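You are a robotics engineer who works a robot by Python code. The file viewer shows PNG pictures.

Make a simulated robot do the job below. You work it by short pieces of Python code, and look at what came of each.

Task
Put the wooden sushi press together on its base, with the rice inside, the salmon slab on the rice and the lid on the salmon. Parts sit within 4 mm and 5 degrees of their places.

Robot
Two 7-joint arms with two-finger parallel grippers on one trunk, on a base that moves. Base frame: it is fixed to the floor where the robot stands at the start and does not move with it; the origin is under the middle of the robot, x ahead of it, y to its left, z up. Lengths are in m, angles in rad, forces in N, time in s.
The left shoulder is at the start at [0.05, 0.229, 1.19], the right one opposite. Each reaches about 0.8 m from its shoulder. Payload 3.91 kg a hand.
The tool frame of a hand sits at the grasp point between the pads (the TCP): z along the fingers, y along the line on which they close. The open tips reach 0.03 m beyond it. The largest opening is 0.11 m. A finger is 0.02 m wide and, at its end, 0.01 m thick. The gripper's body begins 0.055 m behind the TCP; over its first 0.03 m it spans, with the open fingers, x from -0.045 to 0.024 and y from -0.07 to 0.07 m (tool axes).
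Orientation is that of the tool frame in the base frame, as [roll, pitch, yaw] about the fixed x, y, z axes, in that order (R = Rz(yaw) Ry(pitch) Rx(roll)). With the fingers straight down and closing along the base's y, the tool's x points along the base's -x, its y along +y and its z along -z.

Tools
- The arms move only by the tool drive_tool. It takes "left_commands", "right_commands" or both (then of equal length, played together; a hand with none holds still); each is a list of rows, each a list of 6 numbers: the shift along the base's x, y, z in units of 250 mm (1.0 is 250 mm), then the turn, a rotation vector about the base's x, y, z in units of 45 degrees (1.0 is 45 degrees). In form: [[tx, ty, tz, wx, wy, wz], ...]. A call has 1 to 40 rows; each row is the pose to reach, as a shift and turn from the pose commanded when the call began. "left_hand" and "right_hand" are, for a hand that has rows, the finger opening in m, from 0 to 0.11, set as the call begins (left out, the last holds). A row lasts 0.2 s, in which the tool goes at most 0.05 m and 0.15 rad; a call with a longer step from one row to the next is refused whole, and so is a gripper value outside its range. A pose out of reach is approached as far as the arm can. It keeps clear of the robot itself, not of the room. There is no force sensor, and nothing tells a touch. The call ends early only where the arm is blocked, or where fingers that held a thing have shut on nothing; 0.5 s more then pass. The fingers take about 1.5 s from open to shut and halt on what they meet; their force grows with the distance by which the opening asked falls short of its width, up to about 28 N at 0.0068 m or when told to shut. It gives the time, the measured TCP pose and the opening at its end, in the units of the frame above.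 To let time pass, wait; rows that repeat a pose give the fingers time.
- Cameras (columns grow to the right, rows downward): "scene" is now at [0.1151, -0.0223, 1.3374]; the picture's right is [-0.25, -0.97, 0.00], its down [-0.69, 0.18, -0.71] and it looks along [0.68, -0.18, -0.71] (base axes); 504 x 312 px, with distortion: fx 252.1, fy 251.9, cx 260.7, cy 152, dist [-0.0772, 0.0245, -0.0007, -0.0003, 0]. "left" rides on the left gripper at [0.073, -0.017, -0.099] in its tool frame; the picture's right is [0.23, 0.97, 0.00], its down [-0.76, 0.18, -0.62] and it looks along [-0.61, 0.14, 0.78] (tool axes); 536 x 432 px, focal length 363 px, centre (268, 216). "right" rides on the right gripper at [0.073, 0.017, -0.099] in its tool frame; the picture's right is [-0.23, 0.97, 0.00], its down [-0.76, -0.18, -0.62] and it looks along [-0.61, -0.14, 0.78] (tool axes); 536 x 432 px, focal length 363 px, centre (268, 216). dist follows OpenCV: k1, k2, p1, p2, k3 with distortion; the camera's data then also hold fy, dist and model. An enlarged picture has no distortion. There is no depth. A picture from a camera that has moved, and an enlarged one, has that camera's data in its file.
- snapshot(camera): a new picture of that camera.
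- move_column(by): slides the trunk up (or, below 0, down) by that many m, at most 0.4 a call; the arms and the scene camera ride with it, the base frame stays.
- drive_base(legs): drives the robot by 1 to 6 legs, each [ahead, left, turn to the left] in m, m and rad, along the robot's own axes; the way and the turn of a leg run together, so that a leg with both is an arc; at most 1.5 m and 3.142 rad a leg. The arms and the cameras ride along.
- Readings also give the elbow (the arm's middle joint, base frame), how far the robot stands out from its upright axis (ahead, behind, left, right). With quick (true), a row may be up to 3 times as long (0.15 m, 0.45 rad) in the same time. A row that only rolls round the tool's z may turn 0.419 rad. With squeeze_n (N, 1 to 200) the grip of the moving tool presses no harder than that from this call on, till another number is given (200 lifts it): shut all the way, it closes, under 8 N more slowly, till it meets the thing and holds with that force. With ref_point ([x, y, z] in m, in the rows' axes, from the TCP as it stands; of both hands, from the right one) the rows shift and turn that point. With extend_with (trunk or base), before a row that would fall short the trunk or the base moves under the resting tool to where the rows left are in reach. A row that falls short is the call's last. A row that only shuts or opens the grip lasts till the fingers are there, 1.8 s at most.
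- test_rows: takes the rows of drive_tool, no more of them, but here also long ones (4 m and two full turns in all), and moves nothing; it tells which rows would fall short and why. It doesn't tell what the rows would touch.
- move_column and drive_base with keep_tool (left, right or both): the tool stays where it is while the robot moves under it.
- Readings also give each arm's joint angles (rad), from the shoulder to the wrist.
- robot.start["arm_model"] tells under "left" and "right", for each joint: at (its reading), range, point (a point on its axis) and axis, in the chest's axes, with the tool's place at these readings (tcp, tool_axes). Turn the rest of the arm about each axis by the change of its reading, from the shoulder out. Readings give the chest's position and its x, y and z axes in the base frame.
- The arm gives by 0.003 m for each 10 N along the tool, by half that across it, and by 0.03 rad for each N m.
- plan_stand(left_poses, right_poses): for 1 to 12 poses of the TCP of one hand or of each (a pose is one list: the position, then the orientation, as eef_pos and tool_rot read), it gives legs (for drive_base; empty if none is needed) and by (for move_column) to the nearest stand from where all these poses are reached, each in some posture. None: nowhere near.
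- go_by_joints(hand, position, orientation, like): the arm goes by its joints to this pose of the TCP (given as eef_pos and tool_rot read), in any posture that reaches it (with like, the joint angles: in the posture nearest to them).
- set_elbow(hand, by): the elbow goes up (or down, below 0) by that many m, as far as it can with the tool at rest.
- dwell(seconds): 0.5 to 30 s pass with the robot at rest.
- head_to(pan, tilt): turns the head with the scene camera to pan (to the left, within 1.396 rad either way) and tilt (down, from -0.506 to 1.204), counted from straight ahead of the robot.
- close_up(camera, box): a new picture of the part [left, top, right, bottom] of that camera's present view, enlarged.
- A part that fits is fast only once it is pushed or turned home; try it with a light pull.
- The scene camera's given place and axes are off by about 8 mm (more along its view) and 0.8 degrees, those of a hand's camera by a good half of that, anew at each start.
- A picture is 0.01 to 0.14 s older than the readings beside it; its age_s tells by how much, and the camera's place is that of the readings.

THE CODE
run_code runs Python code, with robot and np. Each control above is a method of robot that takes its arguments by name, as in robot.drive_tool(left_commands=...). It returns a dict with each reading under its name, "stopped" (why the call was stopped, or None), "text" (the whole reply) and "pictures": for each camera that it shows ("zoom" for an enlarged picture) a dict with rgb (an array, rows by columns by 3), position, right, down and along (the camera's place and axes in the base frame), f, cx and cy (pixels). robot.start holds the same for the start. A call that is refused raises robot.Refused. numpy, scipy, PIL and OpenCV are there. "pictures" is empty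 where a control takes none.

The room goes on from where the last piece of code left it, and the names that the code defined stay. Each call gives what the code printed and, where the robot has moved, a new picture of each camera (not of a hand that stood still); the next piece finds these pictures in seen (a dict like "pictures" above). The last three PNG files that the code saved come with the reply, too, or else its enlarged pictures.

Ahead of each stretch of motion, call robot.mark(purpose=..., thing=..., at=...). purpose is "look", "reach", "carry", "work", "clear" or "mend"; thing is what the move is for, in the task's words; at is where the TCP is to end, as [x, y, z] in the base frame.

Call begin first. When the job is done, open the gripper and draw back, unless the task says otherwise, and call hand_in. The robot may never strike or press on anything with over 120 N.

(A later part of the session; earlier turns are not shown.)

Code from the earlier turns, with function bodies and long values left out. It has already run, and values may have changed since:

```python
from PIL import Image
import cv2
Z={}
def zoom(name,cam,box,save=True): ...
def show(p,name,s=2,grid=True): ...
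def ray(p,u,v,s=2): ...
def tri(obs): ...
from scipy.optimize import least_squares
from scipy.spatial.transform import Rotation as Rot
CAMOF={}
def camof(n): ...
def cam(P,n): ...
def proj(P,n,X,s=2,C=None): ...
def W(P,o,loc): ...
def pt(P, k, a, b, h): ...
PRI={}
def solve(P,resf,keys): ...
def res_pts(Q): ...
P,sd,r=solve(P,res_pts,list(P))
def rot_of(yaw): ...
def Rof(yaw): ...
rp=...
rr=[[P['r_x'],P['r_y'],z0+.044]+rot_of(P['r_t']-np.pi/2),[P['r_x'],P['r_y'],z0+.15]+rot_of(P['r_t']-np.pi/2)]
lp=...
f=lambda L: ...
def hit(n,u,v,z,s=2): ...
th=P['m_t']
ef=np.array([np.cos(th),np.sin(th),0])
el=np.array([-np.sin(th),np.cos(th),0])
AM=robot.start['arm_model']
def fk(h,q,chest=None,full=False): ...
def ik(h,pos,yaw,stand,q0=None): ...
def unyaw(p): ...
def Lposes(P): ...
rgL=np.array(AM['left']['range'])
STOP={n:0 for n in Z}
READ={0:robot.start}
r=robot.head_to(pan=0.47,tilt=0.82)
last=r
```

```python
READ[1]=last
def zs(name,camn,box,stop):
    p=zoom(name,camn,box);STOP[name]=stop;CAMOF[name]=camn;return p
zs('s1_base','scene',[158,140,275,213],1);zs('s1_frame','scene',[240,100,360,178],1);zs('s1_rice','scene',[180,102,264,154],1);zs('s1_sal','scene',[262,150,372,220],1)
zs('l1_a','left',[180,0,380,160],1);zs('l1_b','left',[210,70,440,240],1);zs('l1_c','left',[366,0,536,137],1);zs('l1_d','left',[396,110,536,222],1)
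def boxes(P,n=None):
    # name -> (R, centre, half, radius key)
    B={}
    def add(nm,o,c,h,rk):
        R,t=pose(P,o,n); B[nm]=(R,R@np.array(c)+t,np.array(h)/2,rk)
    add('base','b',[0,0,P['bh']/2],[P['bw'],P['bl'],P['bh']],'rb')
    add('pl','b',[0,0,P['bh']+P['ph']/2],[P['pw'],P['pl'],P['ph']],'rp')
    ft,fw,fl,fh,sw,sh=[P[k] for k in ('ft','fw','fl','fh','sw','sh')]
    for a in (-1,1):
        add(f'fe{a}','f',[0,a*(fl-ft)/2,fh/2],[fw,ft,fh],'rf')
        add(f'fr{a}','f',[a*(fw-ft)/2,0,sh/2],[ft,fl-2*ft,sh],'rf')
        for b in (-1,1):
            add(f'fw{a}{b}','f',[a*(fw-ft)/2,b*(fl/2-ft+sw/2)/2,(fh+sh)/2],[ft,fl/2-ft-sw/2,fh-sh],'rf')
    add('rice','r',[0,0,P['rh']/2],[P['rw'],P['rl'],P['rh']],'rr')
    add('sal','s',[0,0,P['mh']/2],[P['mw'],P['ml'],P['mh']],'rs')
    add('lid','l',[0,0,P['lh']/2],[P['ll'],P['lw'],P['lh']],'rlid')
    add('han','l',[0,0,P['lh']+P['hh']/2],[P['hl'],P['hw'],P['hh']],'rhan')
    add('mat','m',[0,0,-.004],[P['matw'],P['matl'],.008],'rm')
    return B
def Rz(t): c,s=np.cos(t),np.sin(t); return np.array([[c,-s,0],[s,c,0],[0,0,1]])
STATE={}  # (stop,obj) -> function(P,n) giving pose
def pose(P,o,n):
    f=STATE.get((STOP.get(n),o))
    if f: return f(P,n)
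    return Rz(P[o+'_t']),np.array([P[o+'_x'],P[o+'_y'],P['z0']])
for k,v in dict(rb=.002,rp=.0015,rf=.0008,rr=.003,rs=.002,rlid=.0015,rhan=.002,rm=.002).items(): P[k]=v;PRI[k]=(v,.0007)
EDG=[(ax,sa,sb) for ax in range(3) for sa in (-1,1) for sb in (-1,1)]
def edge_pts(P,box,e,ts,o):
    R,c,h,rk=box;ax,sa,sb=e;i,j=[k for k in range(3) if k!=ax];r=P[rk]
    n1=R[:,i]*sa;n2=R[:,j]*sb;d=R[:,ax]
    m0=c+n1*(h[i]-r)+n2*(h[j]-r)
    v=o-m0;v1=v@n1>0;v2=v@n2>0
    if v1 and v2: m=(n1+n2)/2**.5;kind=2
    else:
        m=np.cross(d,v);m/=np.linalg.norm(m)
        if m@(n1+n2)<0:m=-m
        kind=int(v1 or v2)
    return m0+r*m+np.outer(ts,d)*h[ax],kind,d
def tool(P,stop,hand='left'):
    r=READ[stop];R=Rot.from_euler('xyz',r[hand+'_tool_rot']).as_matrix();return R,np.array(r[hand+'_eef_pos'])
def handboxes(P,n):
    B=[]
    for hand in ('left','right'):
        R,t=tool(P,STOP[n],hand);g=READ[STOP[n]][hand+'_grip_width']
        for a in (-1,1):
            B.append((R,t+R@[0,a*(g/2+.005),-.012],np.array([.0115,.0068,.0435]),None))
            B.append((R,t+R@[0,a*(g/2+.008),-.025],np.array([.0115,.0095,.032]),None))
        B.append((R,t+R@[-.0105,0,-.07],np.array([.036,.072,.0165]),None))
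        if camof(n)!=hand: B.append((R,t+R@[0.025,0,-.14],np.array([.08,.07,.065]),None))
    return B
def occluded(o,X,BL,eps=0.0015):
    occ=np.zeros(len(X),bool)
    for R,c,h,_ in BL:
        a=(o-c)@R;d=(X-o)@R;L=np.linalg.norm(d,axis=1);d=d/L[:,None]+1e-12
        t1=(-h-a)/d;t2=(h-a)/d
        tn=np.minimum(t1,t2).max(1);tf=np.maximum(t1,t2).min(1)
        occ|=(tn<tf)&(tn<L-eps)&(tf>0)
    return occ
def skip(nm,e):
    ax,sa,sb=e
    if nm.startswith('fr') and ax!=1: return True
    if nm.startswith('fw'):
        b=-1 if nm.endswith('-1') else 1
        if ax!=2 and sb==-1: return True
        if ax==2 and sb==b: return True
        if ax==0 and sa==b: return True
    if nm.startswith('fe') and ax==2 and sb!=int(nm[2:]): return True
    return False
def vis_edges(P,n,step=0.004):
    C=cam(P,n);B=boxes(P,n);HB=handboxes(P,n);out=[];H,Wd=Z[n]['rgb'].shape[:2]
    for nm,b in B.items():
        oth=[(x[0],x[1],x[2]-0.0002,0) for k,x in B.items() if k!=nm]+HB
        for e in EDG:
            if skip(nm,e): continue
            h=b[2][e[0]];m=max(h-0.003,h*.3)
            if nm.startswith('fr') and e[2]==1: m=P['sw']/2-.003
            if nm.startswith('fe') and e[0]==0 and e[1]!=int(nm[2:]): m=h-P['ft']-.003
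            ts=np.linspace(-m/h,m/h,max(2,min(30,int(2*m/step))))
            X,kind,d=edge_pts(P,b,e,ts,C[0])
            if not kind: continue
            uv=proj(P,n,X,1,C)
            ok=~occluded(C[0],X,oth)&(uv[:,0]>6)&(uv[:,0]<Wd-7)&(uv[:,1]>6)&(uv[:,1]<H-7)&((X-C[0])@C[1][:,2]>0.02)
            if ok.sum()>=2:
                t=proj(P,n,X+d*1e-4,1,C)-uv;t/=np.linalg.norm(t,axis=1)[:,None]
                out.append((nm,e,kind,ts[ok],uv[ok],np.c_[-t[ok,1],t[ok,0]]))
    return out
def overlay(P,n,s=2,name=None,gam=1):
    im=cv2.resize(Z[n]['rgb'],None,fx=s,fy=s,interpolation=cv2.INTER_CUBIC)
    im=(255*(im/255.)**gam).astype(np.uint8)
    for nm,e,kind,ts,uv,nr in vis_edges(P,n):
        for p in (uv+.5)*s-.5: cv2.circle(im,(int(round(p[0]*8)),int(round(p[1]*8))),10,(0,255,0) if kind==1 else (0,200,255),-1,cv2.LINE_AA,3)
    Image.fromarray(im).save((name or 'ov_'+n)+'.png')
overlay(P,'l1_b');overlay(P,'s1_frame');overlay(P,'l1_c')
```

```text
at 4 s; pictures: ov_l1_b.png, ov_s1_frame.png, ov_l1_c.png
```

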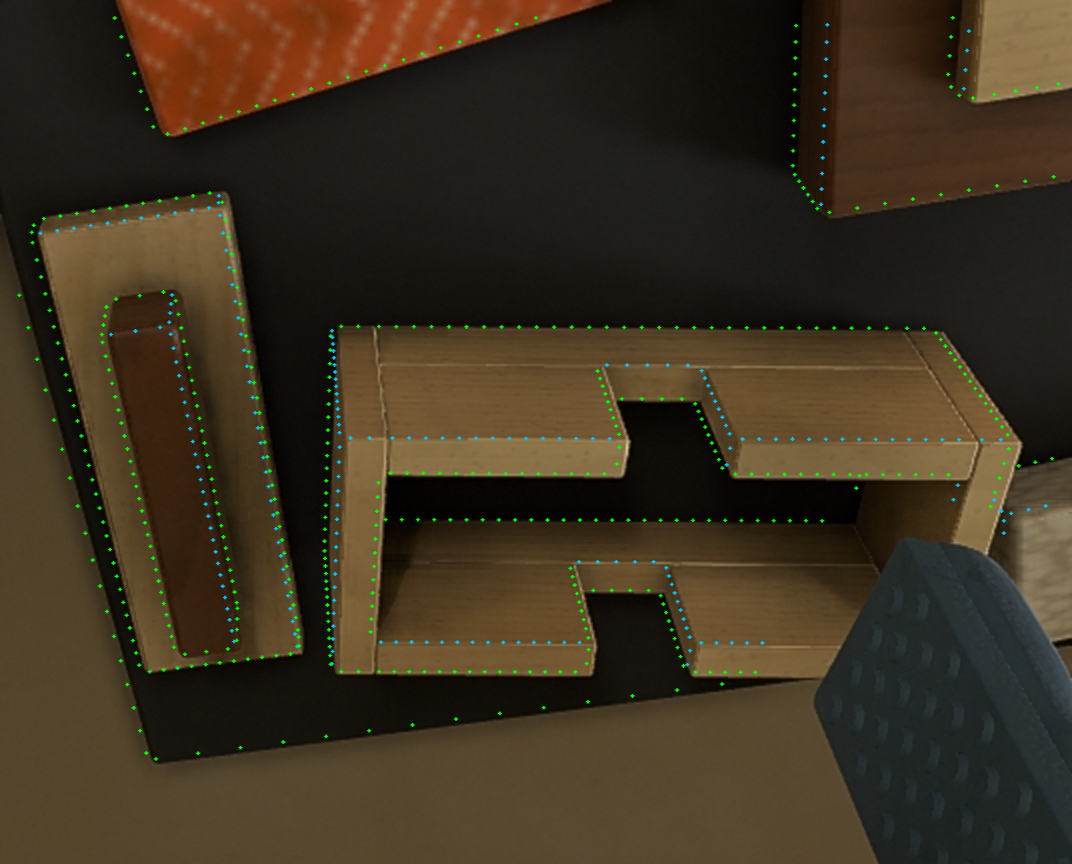

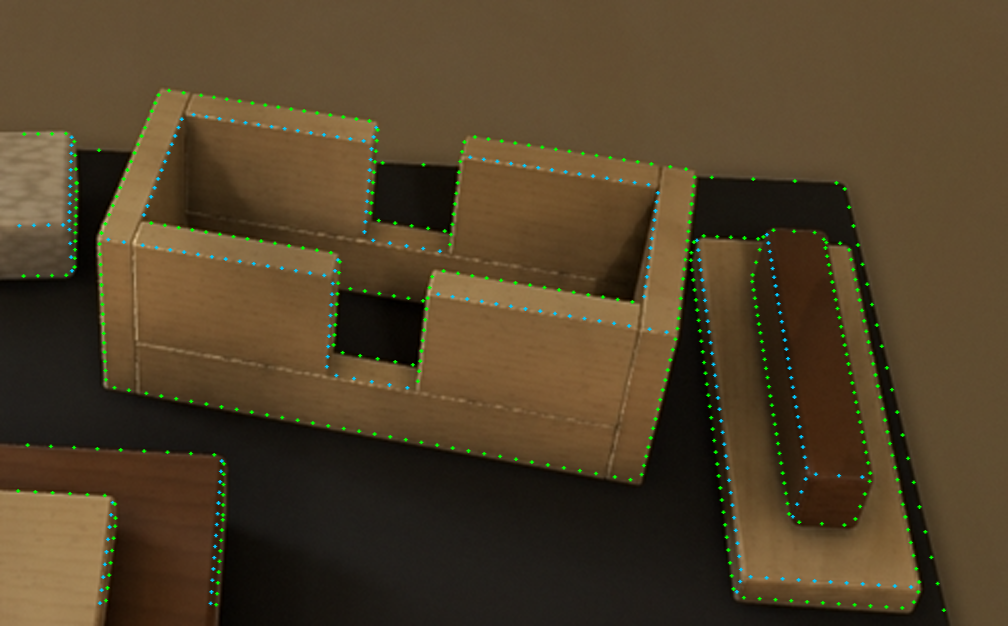

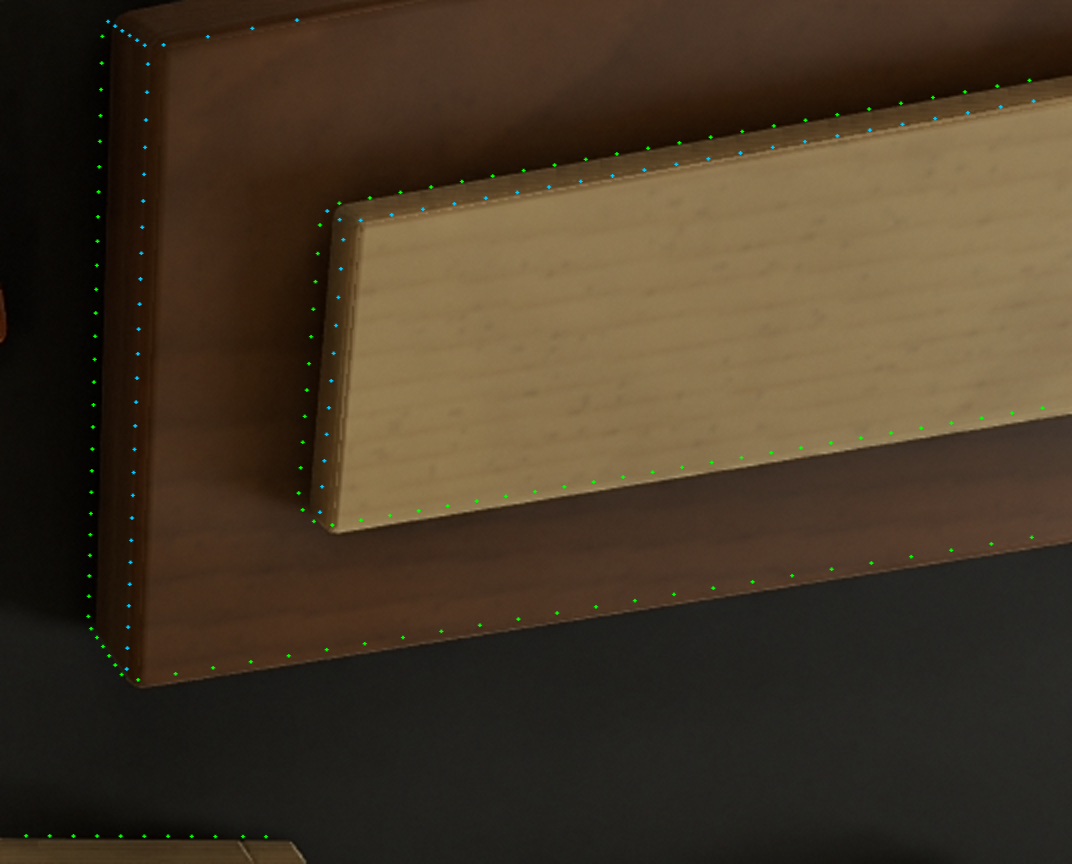

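```python
from scipy.ndimage import map_coordinates, gaussian_filter
import time
_Rc={}
def cam(P,n):
    p=Z[n];c=camof(n)
    if n not in _Rc:
        R=np.stack([p['right'],p['down'],p['along']],1);U,_,Vt=np.linalg.svd(R);_Rc[n]=U@Vt
    R=_Rc[n]
    d=np.array([P[f'{c}{i}']+P.get(f'n{STOP[n]}{c}{i}',0) for i in range(6)])
    return p['position']+R@d[:3],R@cv2.Rodrigues(d[3:])[0],p['f']*(1+P.get('F'+c,0)),p['cx'],p['cy']
def addnoise(n):
    for i in range(6):
        k=f'n{STOP[n]}{camof(n)}{i}'
        if k not in P: P[k]=0.;PRI[k]=(0,.0004 if i<3 else .001)
_G={}
def detect(P,n,rng=3.,only=None):
    if n not in _G: _G[n]=gaussian_filter(np.sqrt(Z[n]['rgb']/255.),(0.6,0.6,0))
    G=_G[n];out=[]
    for nm,e,kind,ts,uv,nr in vis_edges(P,n,step=0.0015):
        if only and not nm.startswith(only): continue
        if nm=='mat' and (kind==2 or e[0]==2 or e[2]==-1): continue
        if kind==2 and nm in('rice','sal'): continue
        if np.linalg.norm(uv[-1]-uv[0])<10 or len(ts)<4: continue
        offs=np.arange(-rng-1,rng+1.01,.25)
        S=uv[:,None,:]+offs[None,:,None]*nr[:,None,:]
        I=np.stack([map_coordinates(G[...,c],[S[...,1],S[...,0]],order=1,mode='nearest') for c in range(3)],-1)
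        D=I[:,8:]-I[:,:-8];of=offs[4:-4]
        lam=np.linalg.norm(uv-uv[0],axis=1);lam/=lam[-1]
        K=len(of);a,b=np.meshgrid(np.arange(K),np.arange(K),indexing='ij')
        idx=np.rint(a[...,None]*(1-lam)+b[...,None]*lam).astype(int)
        V=D[np.arange(len(lam)),idx]
        sc=.5*np.linalg.norm(V.mean(2),axis=-1)+.5*np.linalg.norm(V,axis=-1).mean(2)
        sc2=gaussian_filter(sc,1,mode='nearest')*np.exp(-((of[a]+of[b])/2/(2*rng))**2)
        i,j=np.unravel_index(sc2.argmax(),sc.shape)
        if sc[i,j]<0.04 or min(i,j)==0 or max(i,j)==K-1: continue
        sel=[int(len(ts)*.15),len(ts)-1-int(len(ts)*.15)]
        m=uv[sel]+nr[sel]*(of[i]*(1-lam[sel])+of[j]*lam[sel])[:,None]
        sig=(0.4 if kind==1 else 0.9)*(1 if np.linalg.norm(uv[-1]-uv[0])>40 else 1.6)*(1 if sc[i,j]>.09 else 1.8)
        out.append((nm,e,ts[sel],m,nr[sel],sig))
    return out
DET={}
def res_img(Q,n):
    C=cam(Q,n);B=boxes(Q,n)
    if not DET[n]: return np.zeros(0)
    X=np.concatenate([edge_pts(Q,B[nm],e,ts,C[0])[0] for nm,e,ts,m,nr,sig in DET[n]])
    m=np.concatenate([d[3] for d in DET[n]]);nr=np.concatenate([d[4] for d in DET[n]]);sg=np.repeat([d[5] for d in DET[n]],2)
    dep=(X-C[0])@C[1][:,2]
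    return ((proj(Q,n,X,1,C)-m)*nr).sum(1)/(sg*np.sqrt(1+(0.0003*Z[n]['f']/np.round(dep,2))**2))
def edge_pts(P,box,e,ts,o):
    R,c,h,rk=box;ax,sa,sb=e;i,j=((1,2),(0,2),(0,1))[ax];r=P[rk]
    a=(o-c)@R;x=sa*(h[i]-r);y=sb*(h[j]-r);vx=(a[i]-x)*sa;vy=(a[j]-y)*sb
    if vx>0 and vy>0: mx=my=.7071;kind=2
    else:
        L=(vx*vx+vy*vy)**.5;mx,my=abs(vy)/L,abs(vx)/L;kind=int(vx>0 or vy>0)
    X=np.empty((len(ts),3));X[:,ax]=ts*h[ax];X[:,i]=x+sa*r*mx;X[:,j]=y+sb*r*my
    return X@R.T+c,kind,R[:,ax]
import re
def BA(P,names,keys=None,it=4):
    P=dict(P);keys=keys or list(P)
    for _ in range(it):
        r0={n:res_img(P,n) for n in names};r=np.concatenate([r0[n] for n in names]);J=np.zeros((len(r),len(keys)))
        for j,k in enumerate(keys):
            Q=dict(P);Q[k]+=1e-6;m=re.match(r'(?:n(\d+))?(scene|left|right)\d$',k);col=[]
            for n in names:
                if m and (camof(n)!=m[2] or (m[1] and int(m[1])!=STOP[n])): col.append(np.zeros(len(r0[n])))
                else:
                    c=(res_img(Q,n)-r0[n])/1e-6;c[np.abs(c)>3e4]=0;col.append(c)
            J[:,j]=np.concatenate(col)
        w=1/(1+(r/1.5)**2);Hh=J.T@(J*w[:,None]);g=J.T@(r*w)
        for j,k in enumerate(keys):
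            if k in PRI: m,s=PRI[k];Hh[j,j]+=1/s**2;g[j]+=(P[k]-m)/s**2
            else: Hh[j,j]+=1/.05**2
        dx=-np.linalg.solve(Hh,g)
        for k,d in zip(keys,dx):P[k]+=d
    return P,dict(zip(keys,np.sqrt(np.diag(np.linalg.inv(Hh))))),r
NAMES=['s_frame','s_base','s_rice','s_sal','r_all','r_base','l_base','l_rice','l_frame','s1_base','s1_frame','s1_rice','s1_sal','l1_a','l1_b','l1_c','l1_d']
for n in NAMES:addnoise(n)
t0=time.time()
for rng in (7,3,2):
    for n in NAMES: DET[n]=detect(P,n,rng if n.startswith('l1') else min(rng,3))
    P,sd,r=BA(P,NAMES,it=3);print(len(r),np.median(np.abs(r)),time.time()-t0)
def rep(pat='^(?!n\\d)'): print('; '.join(f'{k} {P[k]:.4f}±{sd.get(k,0):.4f}' for k in P if re.search(pat,k)))
rep();rep('^n\\d')
overlay(P,'l1_b');overlay(P,'s1_base')
```

```text
784 0.31087654289898614 2.5243685245513916
792 0.26544804028166036 4.760778903961182
776 0.23084296438871094 6.815956115722656
z0 0.8669±0.0046; b_x 0.5450±0.0036; b_y -0.0212±0.0019; b_t -0.3444±0.0036; bw 0.1105±0.0009; bl 0.2106±0.0016; bh 0.0304±0.0003; pw 0.0519±0.0005; pl 0.1504±0.0012; ph 0.0120±0.0003; f_x 0.6147±0.0042; f_y -0.2105±0.0022; f_t -0.5202±0.0036; fw 0.0761±0.0006; fl 0.1747±0.0014; fh 0.0658±0.0005; ft 0.0113±0.0002; sw 0.0279±0.0003; sh 0.0236±0.0003; r_x 0.7196±0.0050; r_y -0.0533±0.0024; r_t -0.2471±0.0038; rw 0.0501±0.0007; rl 0.1488±0.0012; rh 0.0275±0.0005; s_x 0.4572±0.0030; s_y -0.2030±0.0018; s_t -0.2122±0.0037; mw 0.0502±0.0005; ml 0.1487±0.0012; mh 0.0105±0.0004; l_x 0.5497±0.0038; l_y -0.3256±0.0026; l_t -0.3610±0.0037; lw 0.0525±0.0004; ll 0.1511±0.0012; lh 0.0115±0.0003; hw 0.0193±0.0003; hl 0.1094±0.0010; hh 0.0241±0.0004; m_x 0.5866±0.0214; m_y -0.1434±0.0078; m_t -0.3442±0.0036; matw 0.2998±0.0447; matl 0.4398±0.0034; scene0 0.0026±0.0011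; scene1 -0.0060±0.0020; scene2 0.0008±0.0023; scene3 0.0015±0.0011; scene4 0.0002±0.0026; scene5 0.0038±0.0026; left0 0.0004±0.0013; left1 -0.0010±0.0024; left2 -0.0006±0.0027; left3 0.0030±0.0013; left4 0.0007±0.0024; left5 -0.0000±0.0028; right0 0.0021±0.0013; right1 -0.0009±0.0020; right2 0.0007±0.0026; right3 -0.0020±0.0018; right4 -0.0010±0.0026; right5 0.0008±0.0029; rb 0.0030±0.0004; rp 0.0015±0.0004; rf 0.0006±0.0002; rr 0.0032±0.0006; rs 0.0023±0.0004; rlid 0.0016±0.0004; rhan 0.0021±0.0005; rm 0.0023±0.0005
n0scene0 0.0001±0.0003; n0scene1 -0.0000±0.0004; n0scene2 -0.0000±0.0003; n0scene3 -0.0001±0.0008; n0scene4 -0.0001±0.0008; n0scene5 0.0002±0.0007; n0right0 0.0000±0.0004; n0right1 -0.0000±0.0004; n0right2 0.0000±0.0004; n0right3 -0.0001±0.0010; n0right4 -0.0000±0.0010; n0right5 0.0000±0.0010; n0left0 0.0000±0.0004; n0left1 -0.0000±0.0004; n0left2 -0.0000±0.0004; n0left3 0.0000±0.0008; n0left4 -0.0002±0.0009; n0left5 0.0007±0.0008; n1scene0 -0.0000±0.0003; n1scene1 -0.0000±0.0004; n1scene2 0.0000±0.0003; n1scene3 0.0001±0.0008; n1scene4 0.0001±0.0008; n1scene5 -0.0001±0.0007; n1left0 -0.0000±0.0004; n1left1 -0.0000±0.0004; n1left2 0.0000±0.0004; n1left3 0.0000±0.0008; n1left4 0.0002±0.0009; n1left5 -0.0007±0.0008
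at 4 s; pictures: ov_l1_b.png, ov_s1_base.png
```

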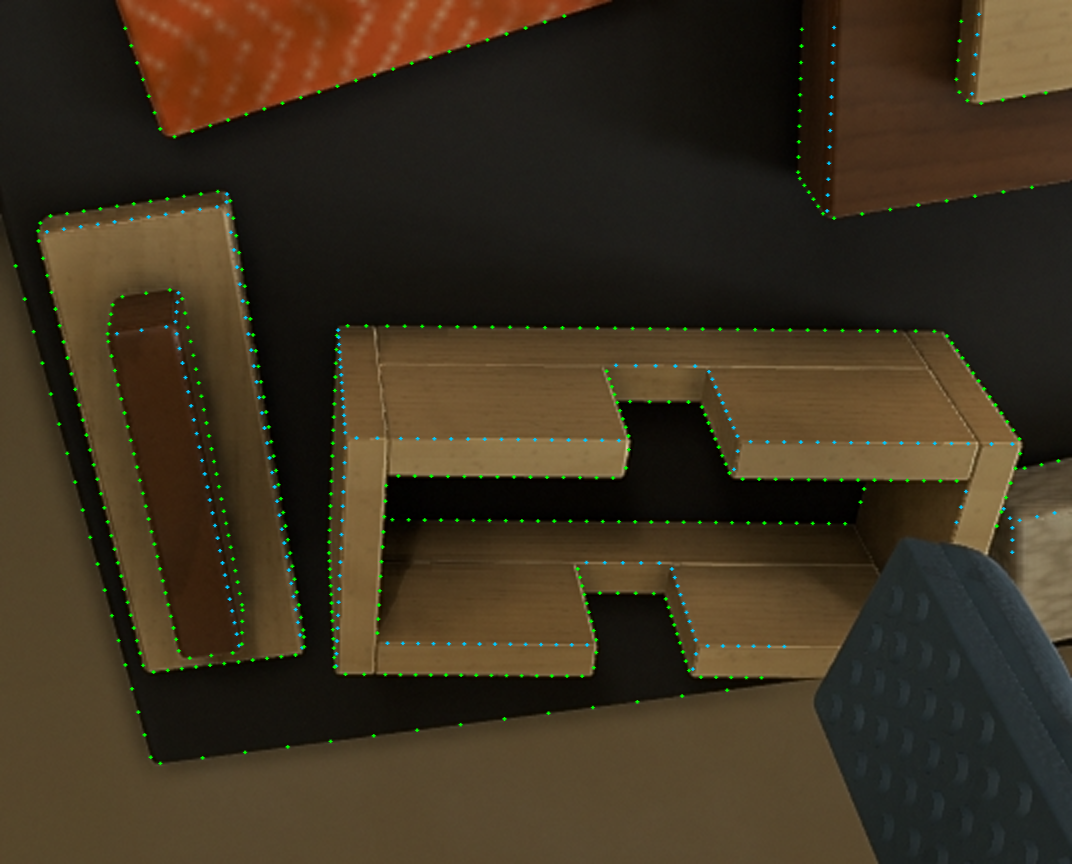

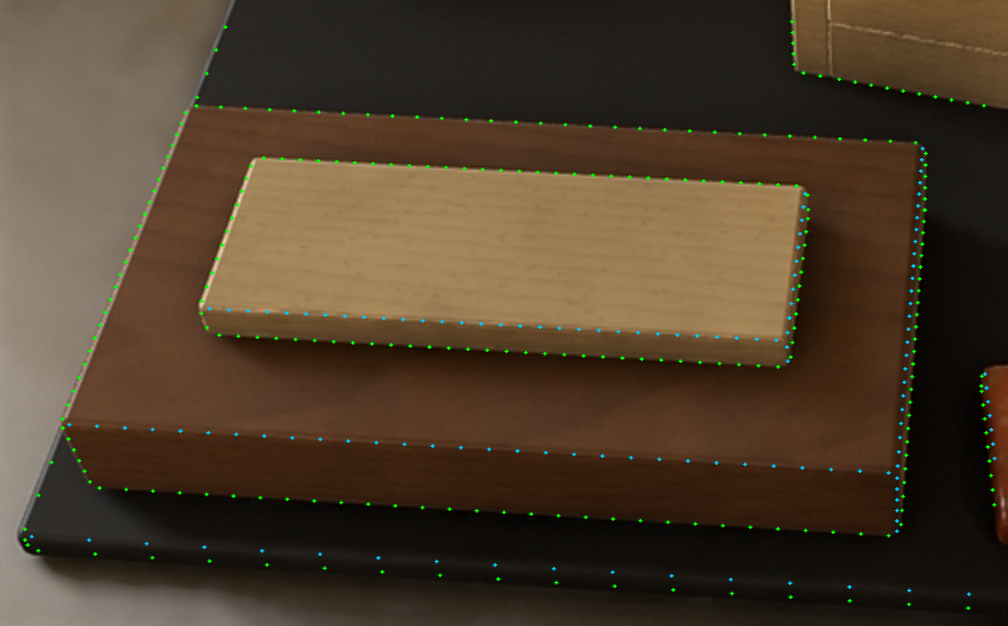

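```python
CMD=dict(p=np.array(last['left_eef_pos']),R=Rot.from_euler('xyz',last['left_tool_rot']))
from scipy.spatial.transform import Slerp
def bez(pts,n=400):
    pts=[np.array(p,float) for p in pts];t=np.linspace(0,1,n)[:,None]
    Q=[p[None]*np.ones((n,1)) for p in pts]
    while len(Q)>1: Q=[(1-t)*a+t*b for a,b in zip(Q[:-1],Q[1:])]
    return Q[0]
def plan(ctrl,R1=None,v=0.035,w=0.14,rot=(0,1),nmin=2):
    path=bez([CMD['p']]+list(ctrl));s=np.r_[0,np.cumsum(np.linalg.norm(np.diff(path,axis=0),axis=1))+np.arange(1,len(path))*1e-9];s/=s[-1]
    rv=np.zeros(3) if R1 is None else (R1*CMD['R'].inv()).as_rotvec()
    for N in range(nmin,41):
        tt=(np.arange(N)+.5)/N;vel=np.minimum(1,np.minimum(tt,1-tt)/.25)**.8;u=np.cumsum(vel)/vel.sum()
        X=np.stack([np.interp(u,s,path[:,k]) for k in range(3)],1)-CMD['p']
        a=np.clip((u-rot[0])/(rot[1]-rot[0]),0,1)
        if np.linalg.norm(np.diff(np.r_[[[0,0,0]],X],axis=0),axis=1).max()<=v and np.diff(np.r_[0,a]).max()*np.linalg.norm(rv)<=w: break
    return np.c_[X/.25,np.outer(a,rv)/(np.pi/4)]
def run(rows,**kw):
    global last
    rows=np.array(rows,float)
    r=robot.drive_tool(left_commands=rows.tolist(),**kw);last=r
    CMD['p']=CMD['p']+rows[-1,:3]*.25;CMD['R']=Rot.from_rotvec(rows[-1,3:]*np.pi/4)*CMD['R']
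    Rm=Rot.from_euler('xyz',r['left_tool_rot'])
    print('t',r['t'],'stopped',r['stopped'],'pos',r['left_eef_pos'],'rot',r['left_tool_rot'],'grip',r['left_grip_width'],'| err mm',np.round((r['left_eef_pos']-CMD['p'])*1000,1),'mrad',np.round((Rm*CMD['R'].inv()).as_rotvec()*1000,1))
    if r['stopped']: print(r['text'])
    return r
tgt=np.array([P['f_x'],P['f_y'],P['z0']+.135])
rows=plan([tgt+[-.03,0,.12],tgt],Rof(P['f_t']+np.pi/2))
print(len(rows));tr=robot.test_rows(left_commands=rows.tolist());print(tr['text'])
```

```text
17
every row is in reach
at 4 s; pictures: scene
```

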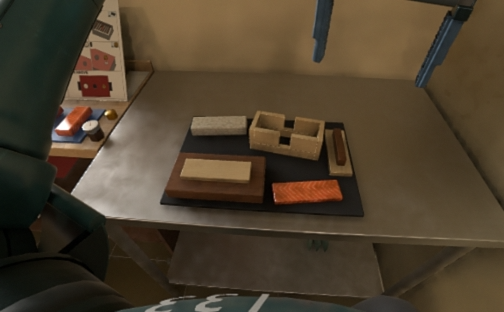

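```python
robot.mark(purpose='reach',thing='wooden frame of the sushi press',at=tgt.tolist())
r=run(rows,left_hand=0.105);READ[2]=r;print(r['left_joint angles'],r['left_elbow'],r['chest position'])
zs('l2_a','left',[0,0,536,432],2);zs('l2_b','left',[100,0,460,290],2);zs('s2_frame','scene',[225,60,385,170],2)
for n in ('l2_a','l2_b','s2_frame'): addnoise(n)
overlay(P,'l2_a');overlay(P,'s2_frame')
```

```text
t 7.7 stopped None pos [0.6139, -0.2092, 1.0001] rot [-3.14, 0.0, -2.091] grip 0.1051 | err mm [-0.8  1.3 -1.8] mrad [-0.8 -1.4  0. ]
[1.74, 0.546, -1.854, 1.3, -1.379, 1.424, -0.63] [0.5634, 0.0828, 1.2343] [0.0729, 0.0255, 1.1892]
at 8 s; pictures: scene, left, ov_l2_a.png, ov_s2_frame.png
```

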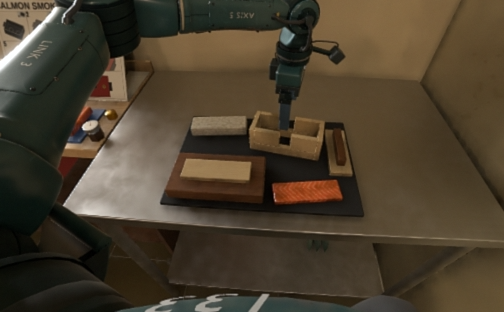

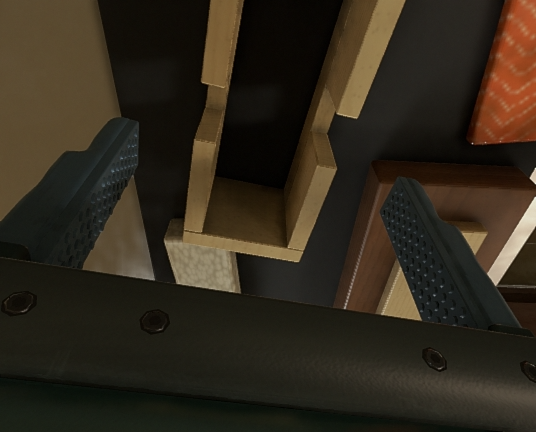

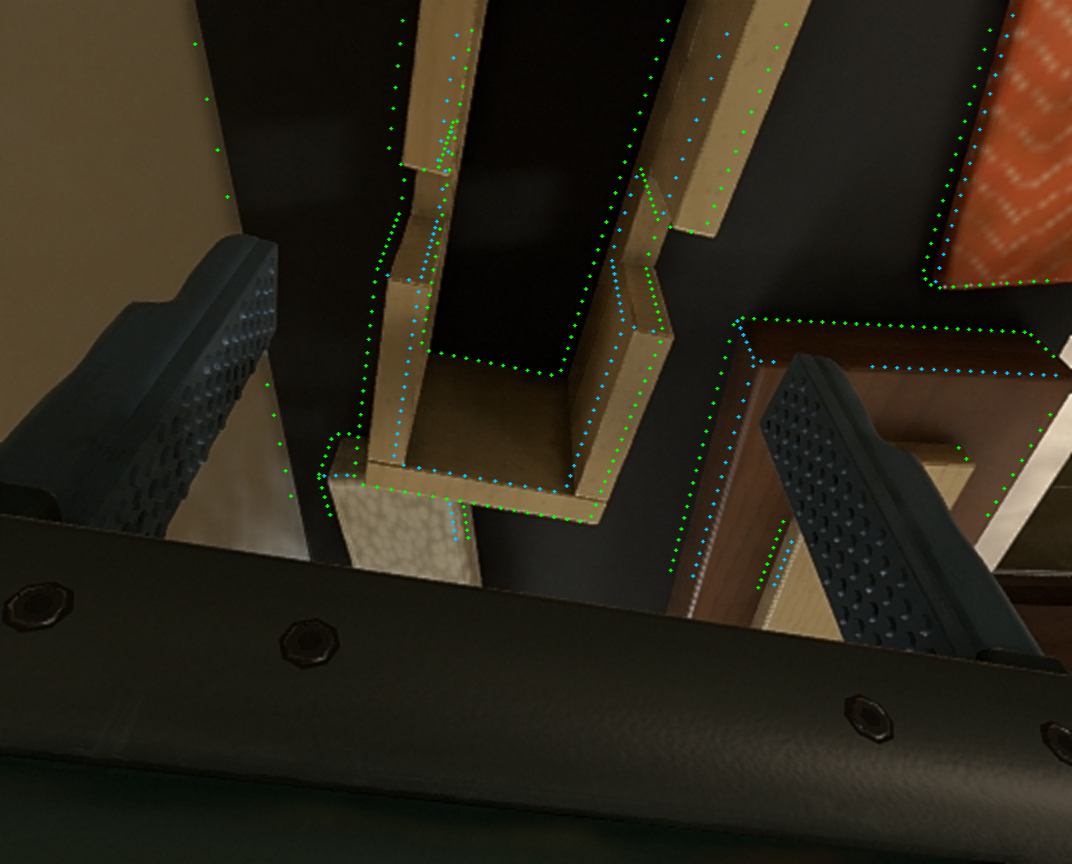

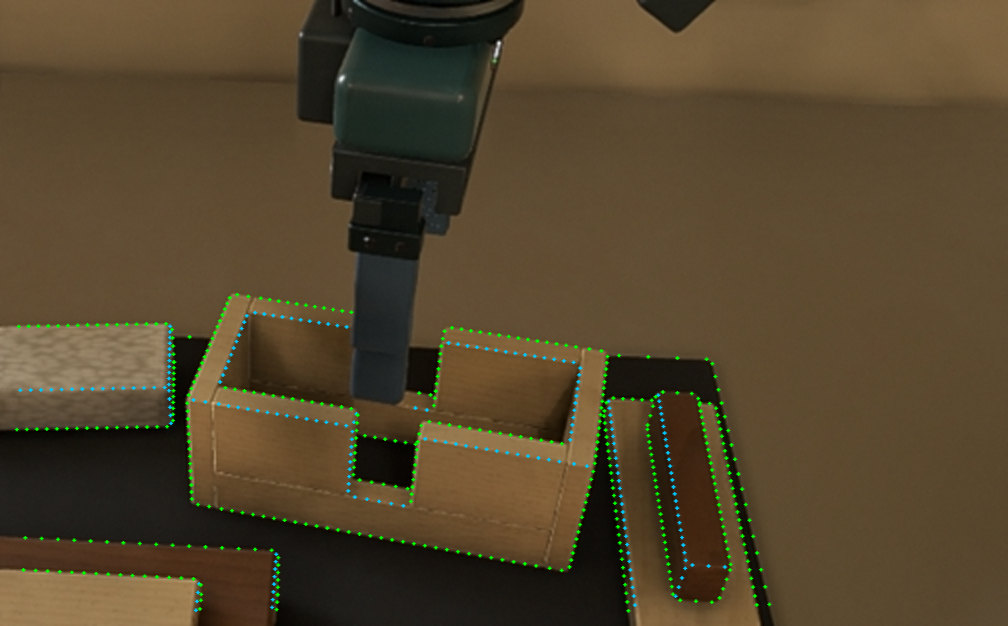

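```python
_ve=vis_edges;SHIFT={}
def vis_edges(P,n,step=0.004):
    s=np.array(SHIFT.get(n,(0,0)))
    return [(a,b,c,d,uv+s,nr) for a,b,c,d,uv,nr in _ve(P,n,step)]
SHIFT['l2_a']=(6.5,2)
DET['l2_a']=detect(P,'l2_a',4);SHIFT.clear()
NAMES+=['l2_a']
P,sd,r=BA(P,NAMES,it=8)
NAMES+=['l2_b','s2_frame']
for rng in (3,2):
    for n in NAMES: DET[n]=detect(P,n,rng)
    P,sd,r=BA(P,NAMES,it=3);print(len(r),np.median(np.abs(r)))
rep();rep('^n\\d')
overlay(P,'l2_a',gam=.7);overlay(P,'l2_b',gam=.7)
```

```text
1012 0.27655714423633115
1000 0.26782946397072077
z0 0.8687±0.0028; b_x 0.5429±0.0004; b_y -0.0218±0.0004; b_t -0.3449±0.0017; bw 0.1101±0.0003; bl 0.2100±0.0004; bh 0.0300±0.0002; pw 0.0519±0.0003; pl 0.1500±0.0003; ph 0.0122±0.0002; f_x 0.6121±0.0005; f_y -0.2104±0.0005; f_t -0.5206±0.0018; fw 0.0758±0.0002; fl 0.1741±0.0003; fh 0.0658±0.0002; ft 0.0113±0.0001; sw 0.0278±0.0001; sh 0.0238±0.0002; r_x 0.7166±0.0006; r_y -0.0538±0.0005; r_t -0.2481±0.0021; rw 0.0503±0.0004; rl 0.1484±0.0003; rh 0.0278±0.0003; s_x 0.4552±0.0005; s_y -0.2029±0.0005; s_t -0.2123±0.0020; mw 0.0500±0.0003; ml 0.1481±0.0003; mh 0.0107±0.0003; l_x 0.5474±0.0006; l_y -0.3252±0.0006; l_t -0.3617±0.0019; lw 0.0524±0.0002; ll 0.1506±0.0005; lh 0.0115±0.0003; hw 0.0193±0.0002; hl 0.1091±0.0005; hh 0.0239±0.0003; m_x 0.5836±0.0210; m_y -0.1433±0.0076; m_t -0.3446±0.0017; matw 0.3005±0.0446; matl 0.4383±0.0008; scene0 0.0035±0.0008; scene1 -0.0053±0.0020; scene2 0.0004±0.0022; scene3 0.0020±0.0009; scene4 0.0002±0.0014; scene5 0.0039±0.0014; left0 -0.0002±0.0005; left1 -0.0018±0.0018; left2 -0.0019±0.0022; left3 0.0031±0.0010; left4 0.0006±0.0012; left5 0.0009±0.0015; right0 0.0020±0.0010; right1 -0.0015±0.0019; right2 -0.0002±0.0023; right3 -0.0019±0.0017; right4 -0.0014±0.0018; right5 0.0011±0.0017; rb 0.0029±0.0003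; rp 0.0018±0.0004; rf 0.0008±0.0002; rr 0.0040±0.0004; rs 0.0025±0.0004; rlid 0.0016±0.0004; rhan 0.0022±0.0005; rm 0.0026±0.0005
n0scene0 0.0000±0.0003; n0scene1 -0.0000±0.0003; n0scene2 0.0000±0.0003; n0scene3 0.0000±0.0007; n0scene4 -0.0003±0.0007; n0scene5 0.0002±0.0006; n0right0 0.0000±0.0004; n0right1 -0.0000±0.0004; n0right2 -0.0000±0.0004; n0right3 -0.0001±0.0010; n0right4 -0.0000±0.0010; n0right5 0.0000±0.0010; n0left0 0.0001±0.0004; n0left1 -0.0000±0.0004; n0left2 -0.0001±0.0003; n0left3 0.0004±0.0008; n0left4 -0.0001±0.0008; n0left5 0.0005±0.0007; n1scene0 -0.0001±0.0003; n1scene1 0.0000±0.0003; n1scene2 -0.0001±0.0003; n1scene3 -0.0000±0.0007; n1scene4 0.0000±0.0007; n1scene5 -0.0000±0.0006; n1left0 -0.0001±0.0004; n1left1 -0.0001±0.0004; n1left2 0.0002±0.0003; n1left3 0.0001±0.0008; n1left4 -0.0000±0.0008; n1left5 -0.0012±0.0007; n2left0 -0.0001±0.0004; n2left1 0.0001±0.0004; n2left2 -0.0002±0.0004; n2left3 -0.0004±0.0009; n2left4 0.0001±0.0008; n2left5 0.0008±0.0007; n2scene0 0.0001±0.0004; n2scene1 0.0000±0.0003; n2scene2 0.0001±0.0003; n2scene3 0.0000±0.0007; n2scene4 0.0002±0.0007; n2scene5 -0.0001±0.0007
at 8 s; pictures: ov_l2_a.png, ov_l2_b.png
```

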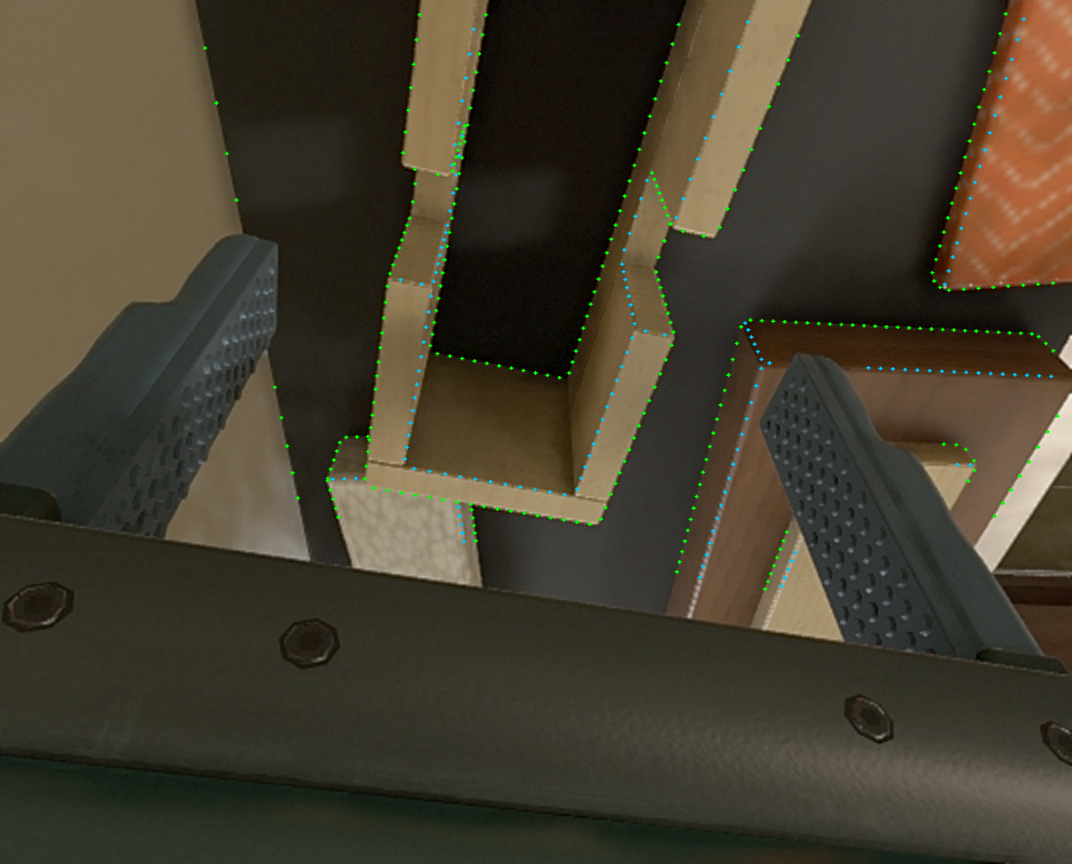

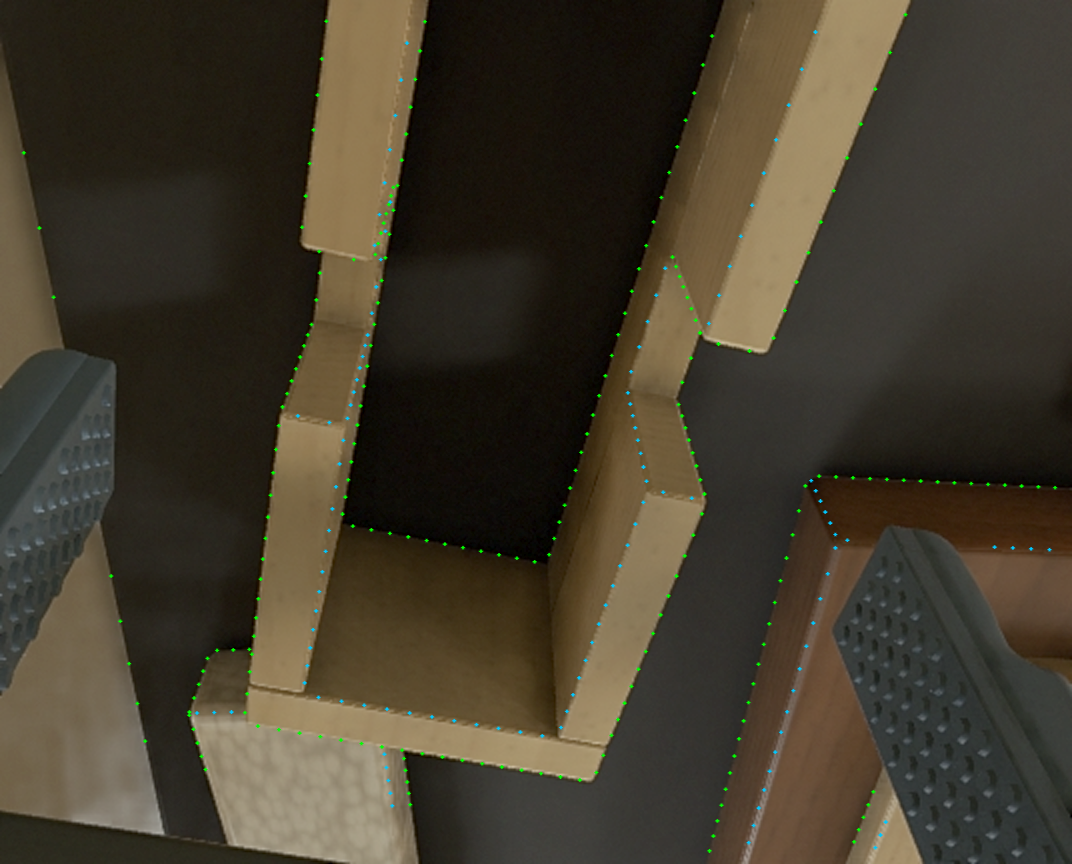

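```python
FOBS={'l2_b':[('left',1,-1,115,363),('left',-1,-1,114,492),('left',1,1,890,527),('left',-1,1,833,630)],
 'r_top':[('right',1,-1,262,341),('right',-1,-1,303,412),('right',1,1,817,224),('right',-1,1,816,298)],
 's_fing':[('right',1,-1,623,505),('right',-1,-1,569,460)],
 's_lfing':[('left',1,-1,883,470),('left',1,1,378,535),('left',-1,1,397,497)]}
for k,v,s in (('gz',.03,.0007),('gx',.01,.0007),('gy',0.,.001)):P[k]=v;PRI[k]=(v,s)
def toolfromcam(n):
    # tool pose that belongs to a hand picture (nominal mount)
    return tool(P,STOP[n],camof(n))
_res_edges=res_img
def res_img(Q,n):
    r=_res_edges(Q,n)
    if n in FOBS:
        ex=[]
        for hand,a,b,u,v in FOBS[n]:
            R,t=tool(Q,STOP[n],hand);g=READ[STOP[n]][hand+'_grip_width']
            X=t+R@[a*Q['gx'],b*(g/2+Q['gy']),Q['gz']]
            Q2=Q if camof(n)=='scene' else {k:Q[k] for k in Q if k.startswith(hand)}
            ex+=list((proj(Q2,n,X)[0]-[u,v])/1.5)
        r=np.r_[r,ex]
    return r
for n in ('r_top','s_fing','s_lfing'): DET[n]=[]
EXTRA=['r_top','s_fing','s_lfing']
for n in FOBS: print(n,res_img(P,n)[-2*len(FOBS[n]):]*1.5)
P,sd,r=BA(P,NAMES+EXTRA,it=10)
for n in FOBS: print(n,res_img(P,n)[-2*len(FOBS[n]):]*1.5)
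rep()
```

```text
l2_b [13.5209 -4.1125 11.5451  0.3157  0.8328 -6.9154 -0.9153 -0.5426]
r_top [ -4.0437  -0.5302  -3.6977   3.4275 -11.7193  -0.6301 -10.4434  18.0762]
s_fing [ 3.5867 -0.8326  3.6376 -4.9032]
s_lfing [ 0.0368 -0.3296  8.1779 -0.9409  8.5021 -7.4432]
l2_b [ 2.4175  0.1006  1.29   -1.8538  0.058  -0.3052  0.9925  0.4442]
r_top [ 0.1676  0.1233 -1.8321  0.5685 -0.0554 -0.6778  0.1552 13.8169]
s_fing [ 0.5072 -0.3132  3.1685 -2.299 ]
s_lfing [ 0.5831  0.2654  0.972   0.5574  0.8837 -4.0878]
z0 0.8696±0.0008; b_x 0.5421±0.0004; b_y -0.0224±0.0002; b_t -0.3436±0.0011; bw 0.1100±0.0003; bl 0.2099±0.0003; bh 0.0300±0.0002; pw 0.0519±0.0003; pl 0.1499±0.0002; ph 0.0122±0.0002; f_x 0.6114±0.0004; f_y -0.2108±0.0003; f_t -0.5193±0.0011; fw 0.0757±0.0001; fl 0.1740±0.0002; fh 0.0657±0.0002; ft 0.0113±0.0001; sw 0.0277±0.0001; sh 0.0238±0.0002; r_x 0.7156±0.0005; r_y -0.0542±0.0004; r_t -0.2465±0.0016; rw 0.0502±0.0004; rl 0.1482±0.0002; rh 0.0278±0.0003; s_x 0.4546±0.0003; s_y -0.2034±0.0002; s_t -0.2111±0.0014; mw 0.0499±0.0003; ml 0.1479±0.0002; mh 0.0107±0.0003; l_x 0.5469±0.0004; l_y -0.3256±0.0003; l_t -0.3604±0.0014; lw 0.0523±0.0002; ll 0.1505±0.0004; lh 0.0114±0.0003; hw 0.0193±0.0002; hl 0.1090±0.0005; hh 0.0239±0.0003; m_x 0.5565±0.0205; m_y -0.1344±0.0073; m_t -0.3434±0.0011; matw 0.3561±0.0436; matl 0.4380±0.0005; scene0 0.0050±0.0005; scene1 -0.0058±0.0006; scene2 -0.0001±0.0007; scene3 0.0016±0.0009; scene4 -0.0010±0.0011; scene5 0.0030±0.0010; left0 0.0004±0.0002; left1 -0.0020±0.0005; left2 -0.0025±0.0007; left3 0.0030±0.0010; left4 0.0009±0.0010; left5 -0.0002±0.0009; right0 0.0005±0.0003; right1 -0.0010±0.0005; right2 -0.0009±0.0007; right3 -0.0016±0.0016; right4 -0.0004±0.0015; right5 0.0002±0.0012; rb 0.0029±0.0003; rp 0.0018±0.0004; rf 0.0008±0.0002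; rr 0.0040±0.0004; rs 0.0024±0.0004; rlid 0.0016±0.0004; rhan 0.0022±0.0005; rm 0.0025±0.0005; gz 0.0300±0.0007; gx 0.0096±0.0001; gy 0.0010±0.0002
at 8 s; pictures: none, as the robot has not moved
```

```python
def err(): return np.array(last['left_eef_pos'])-CMD['p']
g=np.array([P['f_x'],P['f_y'],P['z0']+.036])
robot.mark(purpose='reach',thing='wooden frame of the sushi press',at=g.tolist())
r=run(plan([g-err()],Rof(P['f_t']+np.pi/2),v=0.025),left_hand=0.095)
READ[3]=r
zs('l3_a','left',[0,0,536,432],3);zs('s3_frame','scene',[240,100,360,178],3)
for n in ('l3_a','s3_frame'): addnoise(n)
print(np.array(r['left_eef_pos'])-g)
overlay(P,'l3_a',gam=.7);overlay(P,'s3_frame')
```

```text
t 9.1 stopped None pos [0.6125, -0.2111, 0.9074] rot [-3.14, 0.0, -2.091] grip 0.0952 | err mm [0.3 0.9 0. ] mrad [-0.8 -1.4 -0.9]
[ 0.0011 -0.0003  0.0018]
at 9 s; pictures: scene, left, ov_l3_a.png, ov_s3_frame.png
```

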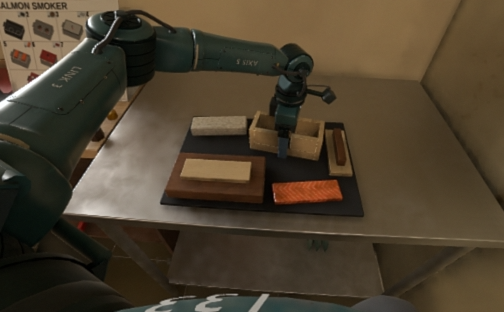

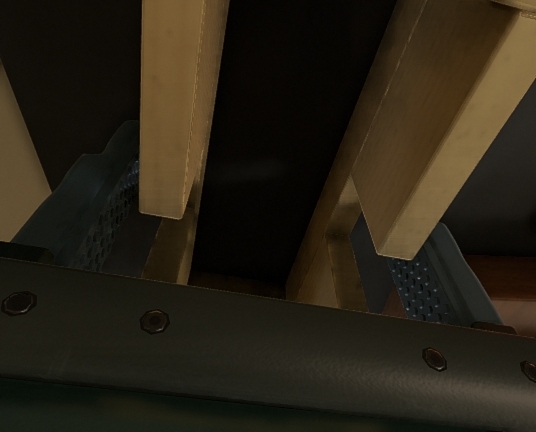

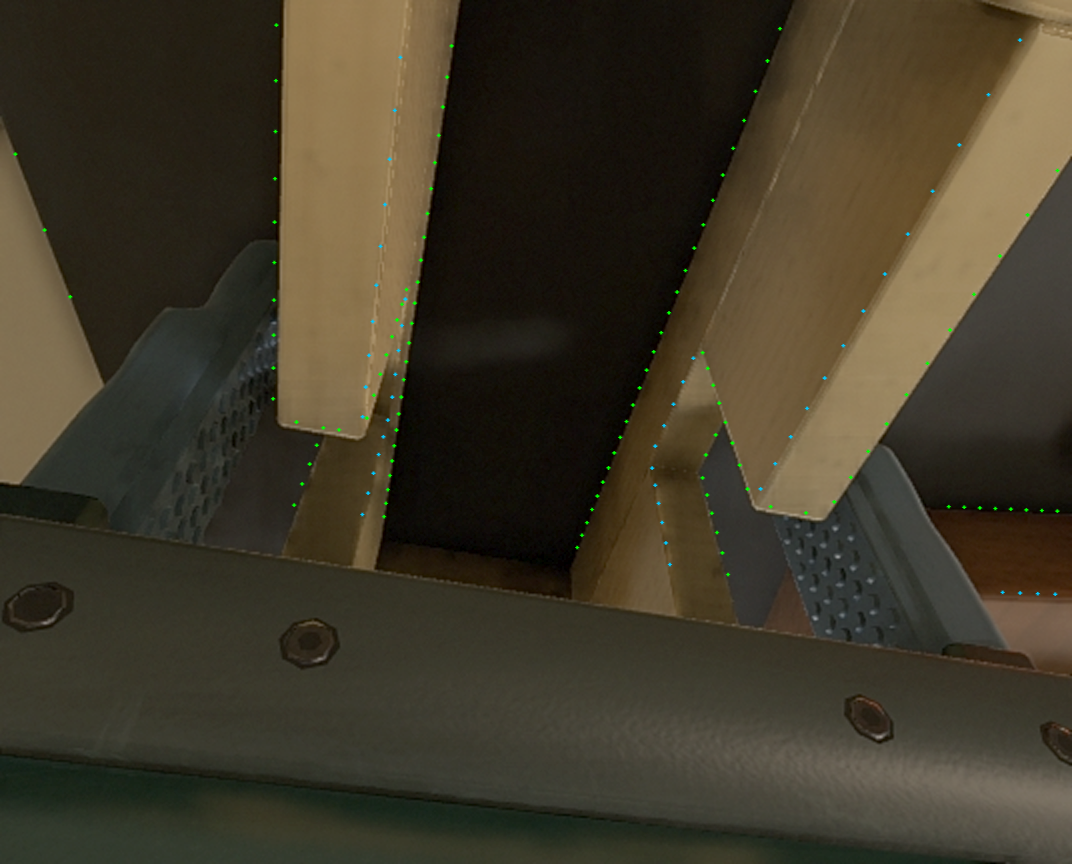

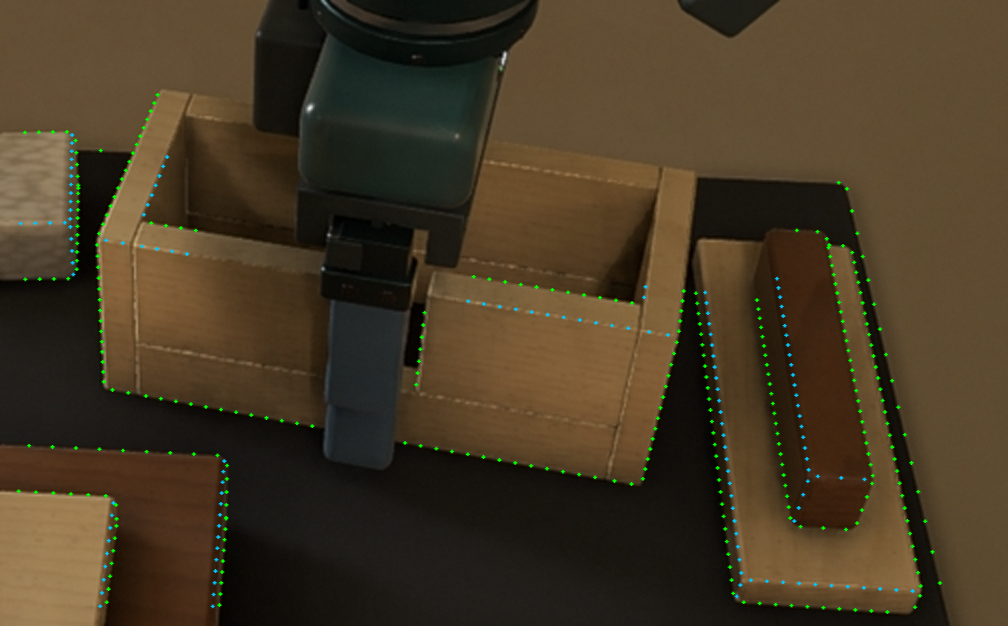

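```python
NAMES+=['l3_a','s3_frame']
for rng in (3,2):
    for n in NAMES[-2:]: DET[n]=detect(P,n,rng)
    P,sd,r=BA(P,NAMES+EXTRA,it=3)
rep('^(z0|b_|f|n3)')
g=np.array([P['f_x'],P['f_y'],P['z0']+.036])
r=run([np.r_[(g-np.array(last['left_eef_pos']))/.25,0,0,0]]*5,left_hand=0.06,squeeze_n=22)
READ[4]=r
```

```text
z0 0.8698±0.0008; b_x 0.5419±0.0003; b_y -0.0223±0.0002; b_t -0.3431±0.0010; f_x 0.6113±0.0003; f_y -0.2105±0.0002; f_t -0.5189±0.0011; fw 0.0757±0.0001; fl 0.1739±0.0002; fh 0.0656±0.0002; ft 0.0113±0.0001; n3left0 -0.0001±0.0003; n3left1 -0.0004±0.0003; n3left2 -0.0004±0.0003; n3left3 0.0005±0.0009; n3left4 0.0003±0.0009; n3left5 -0.0005±0.0009; n3scene0 -0.0001±0.0003; n3scene1 -0.0001±0.0003; n3scene2 -0.0000±0.0003; n3scene3 0.0000±0.0007; n3scene4 0.0001±0.0007; n3scene5 0.0001±0.0007
t 10.2 stopped None pos [0.6112, -0.2109, 0.9068] rot [-3.138, 0.0, -2.091] grip 0.0754 | err mm [0.2 0.6 1. ] mrad [-1.8 -3.1 -0.9]
at 10 s; pictures: scene, left
```

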